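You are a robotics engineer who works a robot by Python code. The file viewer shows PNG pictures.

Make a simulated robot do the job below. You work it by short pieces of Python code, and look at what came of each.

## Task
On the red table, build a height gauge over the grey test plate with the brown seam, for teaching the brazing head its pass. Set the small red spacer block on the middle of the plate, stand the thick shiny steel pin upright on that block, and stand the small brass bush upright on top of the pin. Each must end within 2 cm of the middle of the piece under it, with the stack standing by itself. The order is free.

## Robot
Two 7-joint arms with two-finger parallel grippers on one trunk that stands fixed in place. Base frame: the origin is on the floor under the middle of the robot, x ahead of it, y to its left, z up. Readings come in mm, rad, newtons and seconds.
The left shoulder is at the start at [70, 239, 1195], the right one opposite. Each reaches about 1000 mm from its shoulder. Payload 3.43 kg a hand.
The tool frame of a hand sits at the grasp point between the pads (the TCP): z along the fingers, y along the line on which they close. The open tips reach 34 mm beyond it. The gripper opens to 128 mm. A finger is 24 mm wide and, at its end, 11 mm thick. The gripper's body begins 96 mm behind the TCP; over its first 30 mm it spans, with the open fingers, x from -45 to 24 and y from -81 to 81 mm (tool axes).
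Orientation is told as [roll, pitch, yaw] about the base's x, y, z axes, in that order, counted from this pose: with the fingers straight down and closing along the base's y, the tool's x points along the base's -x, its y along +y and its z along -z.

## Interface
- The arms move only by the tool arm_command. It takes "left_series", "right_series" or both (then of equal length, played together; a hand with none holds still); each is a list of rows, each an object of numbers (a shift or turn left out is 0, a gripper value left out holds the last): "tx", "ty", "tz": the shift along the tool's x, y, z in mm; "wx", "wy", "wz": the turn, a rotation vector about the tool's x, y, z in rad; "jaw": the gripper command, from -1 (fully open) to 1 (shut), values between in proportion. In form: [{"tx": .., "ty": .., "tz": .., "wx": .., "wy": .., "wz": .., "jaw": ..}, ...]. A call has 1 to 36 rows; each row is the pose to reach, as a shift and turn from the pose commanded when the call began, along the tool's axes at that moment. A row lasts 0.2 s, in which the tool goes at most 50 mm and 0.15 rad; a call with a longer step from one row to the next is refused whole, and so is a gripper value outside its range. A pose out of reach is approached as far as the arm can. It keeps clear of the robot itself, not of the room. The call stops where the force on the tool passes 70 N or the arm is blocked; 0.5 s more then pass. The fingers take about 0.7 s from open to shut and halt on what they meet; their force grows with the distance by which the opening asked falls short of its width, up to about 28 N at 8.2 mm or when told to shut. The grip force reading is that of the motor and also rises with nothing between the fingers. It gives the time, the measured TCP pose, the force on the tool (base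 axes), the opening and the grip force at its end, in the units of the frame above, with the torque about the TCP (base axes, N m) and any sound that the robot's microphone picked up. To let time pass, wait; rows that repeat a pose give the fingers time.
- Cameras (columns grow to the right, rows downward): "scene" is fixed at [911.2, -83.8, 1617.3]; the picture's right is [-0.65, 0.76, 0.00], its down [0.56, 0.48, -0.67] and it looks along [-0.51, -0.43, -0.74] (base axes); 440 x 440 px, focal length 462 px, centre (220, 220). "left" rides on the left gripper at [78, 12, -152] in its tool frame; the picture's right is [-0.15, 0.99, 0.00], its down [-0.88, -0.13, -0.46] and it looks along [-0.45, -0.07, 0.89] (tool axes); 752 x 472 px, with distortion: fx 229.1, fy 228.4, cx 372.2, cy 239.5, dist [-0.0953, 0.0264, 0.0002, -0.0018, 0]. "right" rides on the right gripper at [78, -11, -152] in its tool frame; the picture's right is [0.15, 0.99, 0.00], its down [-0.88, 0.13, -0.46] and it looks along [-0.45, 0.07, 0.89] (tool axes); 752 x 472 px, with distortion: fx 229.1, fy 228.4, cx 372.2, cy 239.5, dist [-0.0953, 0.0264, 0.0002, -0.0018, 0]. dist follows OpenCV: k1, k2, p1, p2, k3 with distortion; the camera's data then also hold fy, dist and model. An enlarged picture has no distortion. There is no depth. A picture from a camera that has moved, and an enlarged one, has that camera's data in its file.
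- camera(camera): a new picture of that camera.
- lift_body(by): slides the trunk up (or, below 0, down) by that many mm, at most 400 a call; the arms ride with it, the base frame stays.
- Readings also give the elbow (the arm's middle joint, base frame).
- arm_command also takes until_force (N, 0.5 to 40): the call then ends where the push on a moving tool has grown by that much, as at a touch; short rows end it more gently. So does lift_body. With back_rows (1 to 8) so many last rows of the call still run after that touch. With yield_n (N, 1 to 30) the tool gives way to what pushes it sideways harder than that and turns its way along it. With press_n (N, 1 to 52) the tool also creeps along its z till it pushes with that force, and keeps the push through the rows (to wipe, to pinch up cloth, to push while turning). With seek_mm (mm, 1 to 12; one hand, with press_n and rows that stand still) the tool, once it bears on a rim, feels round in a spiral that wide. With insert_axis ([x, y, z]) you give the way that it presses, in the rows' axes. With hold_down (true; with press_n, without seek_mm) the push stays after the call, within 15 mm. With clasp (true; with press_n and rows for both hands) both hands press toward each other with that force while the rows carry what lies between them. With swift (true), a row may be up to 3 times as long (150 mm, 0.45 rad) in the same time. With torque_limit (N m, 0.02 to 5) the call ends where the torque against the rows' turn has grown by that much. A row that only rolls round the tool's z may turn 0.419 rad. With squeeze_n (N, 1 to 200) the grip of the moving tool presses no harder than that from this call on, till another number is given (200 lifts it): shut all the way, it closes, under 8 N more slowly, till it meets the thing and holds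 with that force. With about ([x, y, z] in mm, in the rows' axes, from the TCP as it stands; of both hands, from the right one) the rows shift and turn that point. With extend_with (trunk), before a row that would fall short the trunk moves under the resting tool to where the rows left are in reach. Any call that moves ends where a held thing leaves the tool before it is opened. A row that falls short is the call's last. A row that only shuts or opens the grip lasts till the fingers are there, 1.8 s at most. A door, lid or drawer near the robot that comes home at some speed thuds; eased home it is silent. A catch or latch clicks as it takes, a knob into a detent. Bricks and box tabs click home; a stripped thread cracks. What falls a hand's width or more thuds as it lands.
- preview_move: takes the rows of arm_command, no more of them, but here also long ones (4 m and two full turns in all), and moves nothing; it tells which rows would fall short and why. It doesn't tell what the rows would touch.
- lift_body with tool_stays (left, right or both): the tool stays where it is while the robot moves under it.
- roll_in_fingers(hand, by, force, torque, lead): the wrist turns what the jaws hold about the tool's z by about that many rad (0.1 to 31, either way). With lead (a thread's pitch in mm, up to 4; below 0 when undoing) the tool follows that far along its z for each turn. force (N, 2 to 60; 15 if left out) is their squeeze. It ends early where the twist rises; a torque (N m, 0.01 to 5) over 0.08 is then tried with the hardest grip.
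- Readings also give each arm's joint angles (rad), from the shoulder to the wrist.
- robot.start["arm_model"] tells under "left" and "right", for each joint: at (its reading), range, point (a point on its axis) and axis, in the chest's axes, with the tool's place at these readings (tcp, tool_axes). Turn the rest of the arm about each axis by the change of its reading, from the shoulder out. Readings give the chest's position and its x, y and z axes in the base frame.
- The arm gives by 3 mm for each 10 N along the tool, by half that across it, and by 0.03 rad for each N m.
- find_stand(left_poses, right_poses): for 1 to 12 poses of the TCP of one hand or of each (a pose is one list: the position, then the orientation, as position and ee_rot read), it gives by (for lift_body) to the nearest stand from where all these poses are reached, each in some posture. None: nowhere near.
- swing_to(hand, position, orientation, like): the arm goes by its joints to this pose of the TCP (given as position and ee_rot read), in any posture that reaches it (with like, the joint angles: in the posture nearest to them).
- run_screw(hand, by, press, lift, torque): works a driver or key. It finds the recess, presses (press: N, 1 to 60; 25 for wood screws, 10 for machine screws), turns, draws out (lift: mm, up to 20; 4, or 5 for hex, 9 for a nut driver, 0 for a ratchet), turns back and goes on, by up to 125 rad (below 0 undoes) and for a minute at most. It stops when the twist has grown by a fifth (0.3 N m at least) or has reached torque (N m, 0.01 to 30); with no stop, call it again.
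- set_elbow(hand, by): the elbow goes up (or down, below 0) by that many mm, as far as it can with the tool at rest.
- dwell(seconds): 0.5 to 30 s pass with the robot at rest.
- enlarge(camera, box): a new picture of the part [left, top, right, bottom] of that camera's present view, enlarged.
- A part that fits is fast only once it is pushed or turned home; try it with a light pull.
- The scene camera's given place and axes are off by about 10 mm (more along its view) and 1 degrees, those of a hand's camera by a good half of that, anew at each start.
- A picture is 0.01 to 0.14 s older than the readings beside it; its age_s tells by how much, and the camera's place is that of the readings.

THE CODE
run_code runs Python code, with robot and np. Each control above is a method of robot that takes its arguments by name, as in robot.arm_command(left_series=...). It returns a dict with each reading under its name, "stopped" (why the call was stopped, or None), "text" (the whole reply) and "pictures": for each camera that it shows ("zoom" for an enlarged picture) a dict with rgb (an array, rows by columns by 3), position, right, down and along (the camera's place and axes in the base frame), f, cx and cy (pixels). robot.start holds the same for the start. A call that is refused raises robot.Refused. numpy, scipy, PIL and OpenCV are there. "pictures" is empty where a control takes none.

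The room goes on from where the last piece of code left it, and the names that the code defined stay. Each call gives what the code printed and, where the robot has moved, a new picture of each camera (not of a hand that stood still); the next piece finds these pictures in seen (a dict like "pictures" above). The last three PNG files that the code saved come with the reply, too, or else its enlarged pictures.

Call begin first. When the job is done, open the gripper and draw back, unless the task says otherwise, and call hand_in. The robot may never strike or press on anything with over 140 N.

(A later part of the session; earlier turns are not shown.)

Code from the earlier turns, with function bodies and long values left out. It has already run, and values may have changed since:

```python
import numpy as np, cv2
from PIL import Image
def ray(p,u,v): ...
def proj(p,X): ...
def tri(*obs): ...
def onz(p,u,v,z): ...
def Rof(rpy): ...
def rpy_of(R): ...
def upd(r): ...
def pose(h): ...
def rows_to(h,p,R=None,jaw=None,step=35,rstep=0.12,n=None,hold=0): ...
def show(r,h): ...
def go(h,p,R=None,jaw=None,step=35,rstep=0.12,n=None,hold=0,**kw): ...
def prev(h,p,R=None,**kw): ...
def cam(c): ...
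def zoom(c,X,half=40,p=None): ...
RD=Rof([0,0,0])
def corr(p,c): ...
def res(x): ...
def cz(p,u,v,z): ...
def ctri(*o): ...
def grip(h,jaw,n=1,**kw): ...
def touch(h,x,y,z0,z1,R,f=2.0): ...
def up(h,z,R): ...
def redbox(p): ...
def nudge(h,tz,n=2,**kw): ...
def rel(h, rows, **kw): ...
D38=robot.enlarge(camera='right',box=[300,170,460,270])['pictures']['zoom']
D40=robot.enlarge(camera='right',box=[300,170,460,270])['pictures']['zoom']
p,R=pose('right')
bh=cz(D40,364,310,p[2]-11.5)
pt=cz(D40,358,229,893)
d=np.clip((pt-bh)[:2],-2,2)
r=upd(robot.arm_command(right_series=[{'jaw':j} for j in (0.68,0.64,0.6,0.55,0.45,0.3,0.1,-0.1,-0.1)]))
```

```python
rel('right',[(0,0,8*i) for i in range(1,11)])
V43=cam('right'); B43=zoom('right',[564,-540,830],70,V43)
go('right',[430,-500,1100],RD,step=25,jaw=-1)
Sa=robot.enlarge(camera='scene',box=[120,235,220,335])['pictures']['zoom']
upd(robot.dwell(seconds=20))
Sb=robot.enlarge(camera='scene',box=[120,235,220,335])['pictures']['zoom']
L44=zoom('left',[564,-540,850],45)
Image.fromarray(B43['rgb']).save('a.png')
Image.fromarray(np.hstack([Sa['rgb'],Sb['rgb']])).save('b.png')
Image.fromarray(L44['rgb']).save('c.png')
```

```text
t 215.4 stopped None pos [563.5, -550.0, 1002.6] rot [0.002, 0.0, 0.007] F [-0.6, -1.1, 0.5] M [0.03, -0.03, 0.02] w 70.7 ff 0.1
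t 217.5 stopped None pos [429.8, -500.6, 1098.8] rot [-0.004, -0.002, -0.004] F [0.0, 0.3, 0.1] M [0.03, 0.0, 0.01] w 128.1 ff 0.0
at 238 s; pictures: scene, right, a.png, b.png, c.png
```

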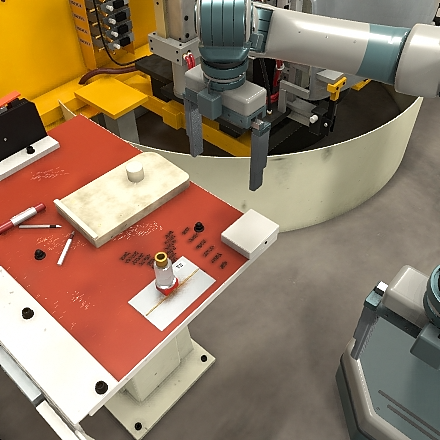

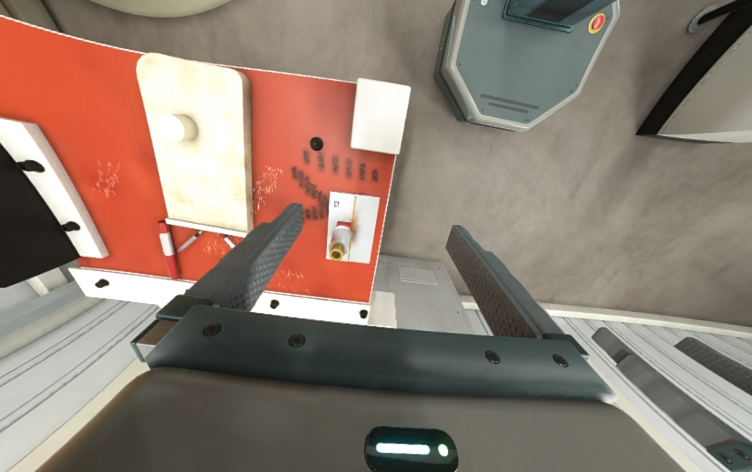

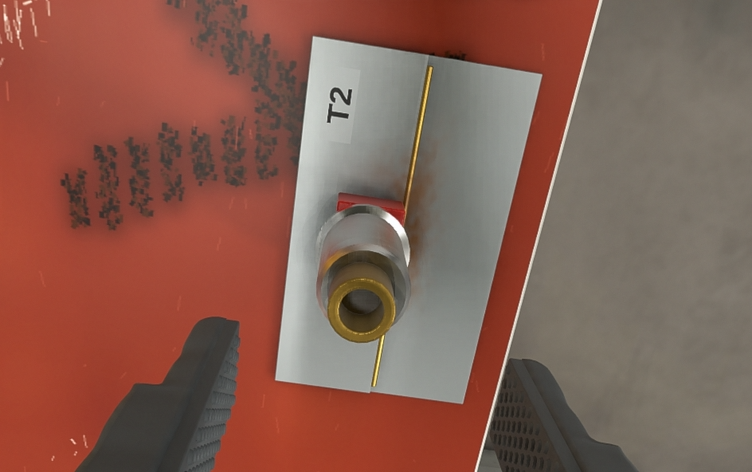

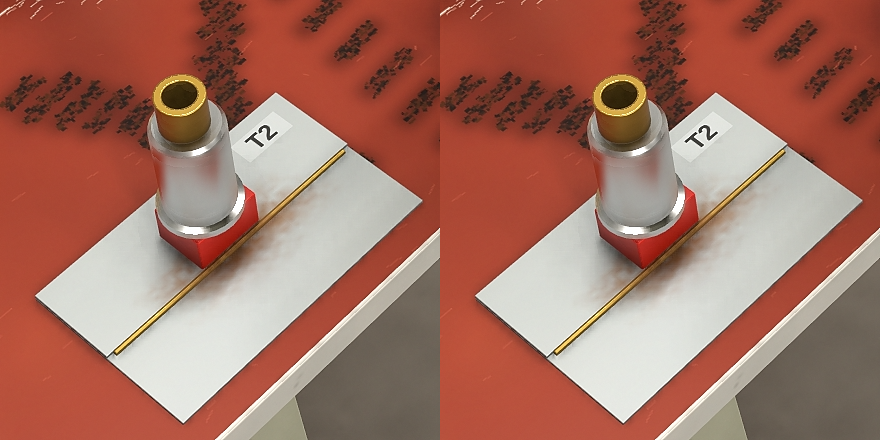

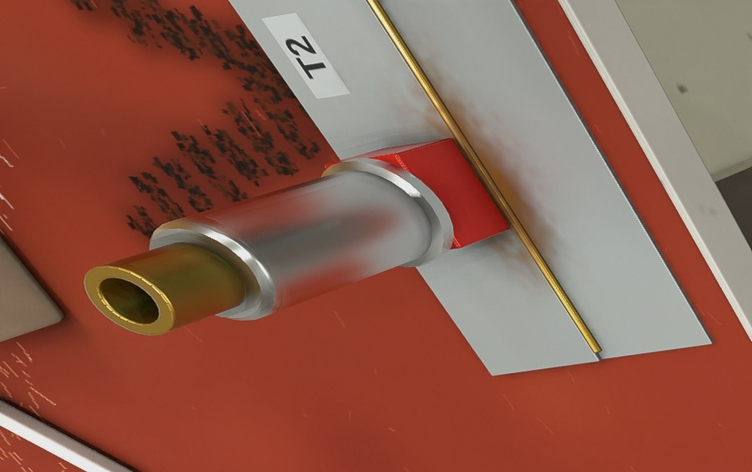

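```python
PL=np.array([cz(B43,*a,z) for a,z in [((312,36),808.5),((543,74),806.5),((463,404),806.5),((275,380),808.5)]]); pm=PL.mean(0)
e1,e2=cz(B43,339,192,808.5),cz(B43,404,202,808.5); bm=(e1+e2)/2+[18.8,0,0]
pn=cz(B43,363.5,289,891); bs=cz(B43,361.5,309.5,914)
print('plate',pm,'block',bm,'pin',pn,'bush',bs)
for n,a,b in [('block-plate',bm,pm),('pin-block',pn,bm),('bush-pin',bs,pn)]: print(n,round(float(np.linalg.norm((a-b)[:2])),1))
```

```text
plate [ 563.775 -535.2    807.5  ] block [ 564.25 -550.2   808.5 ] pin [ 564.9 -551.4  891. ] bush [ 565.4 -552.2  914. ]
block-plate 15.0
pin-block 1.4
bush-pin 0.9
at 238 s; pictures: none, as the robot has not moved
```

Request:
hand_in()

```text
Handed in.
```

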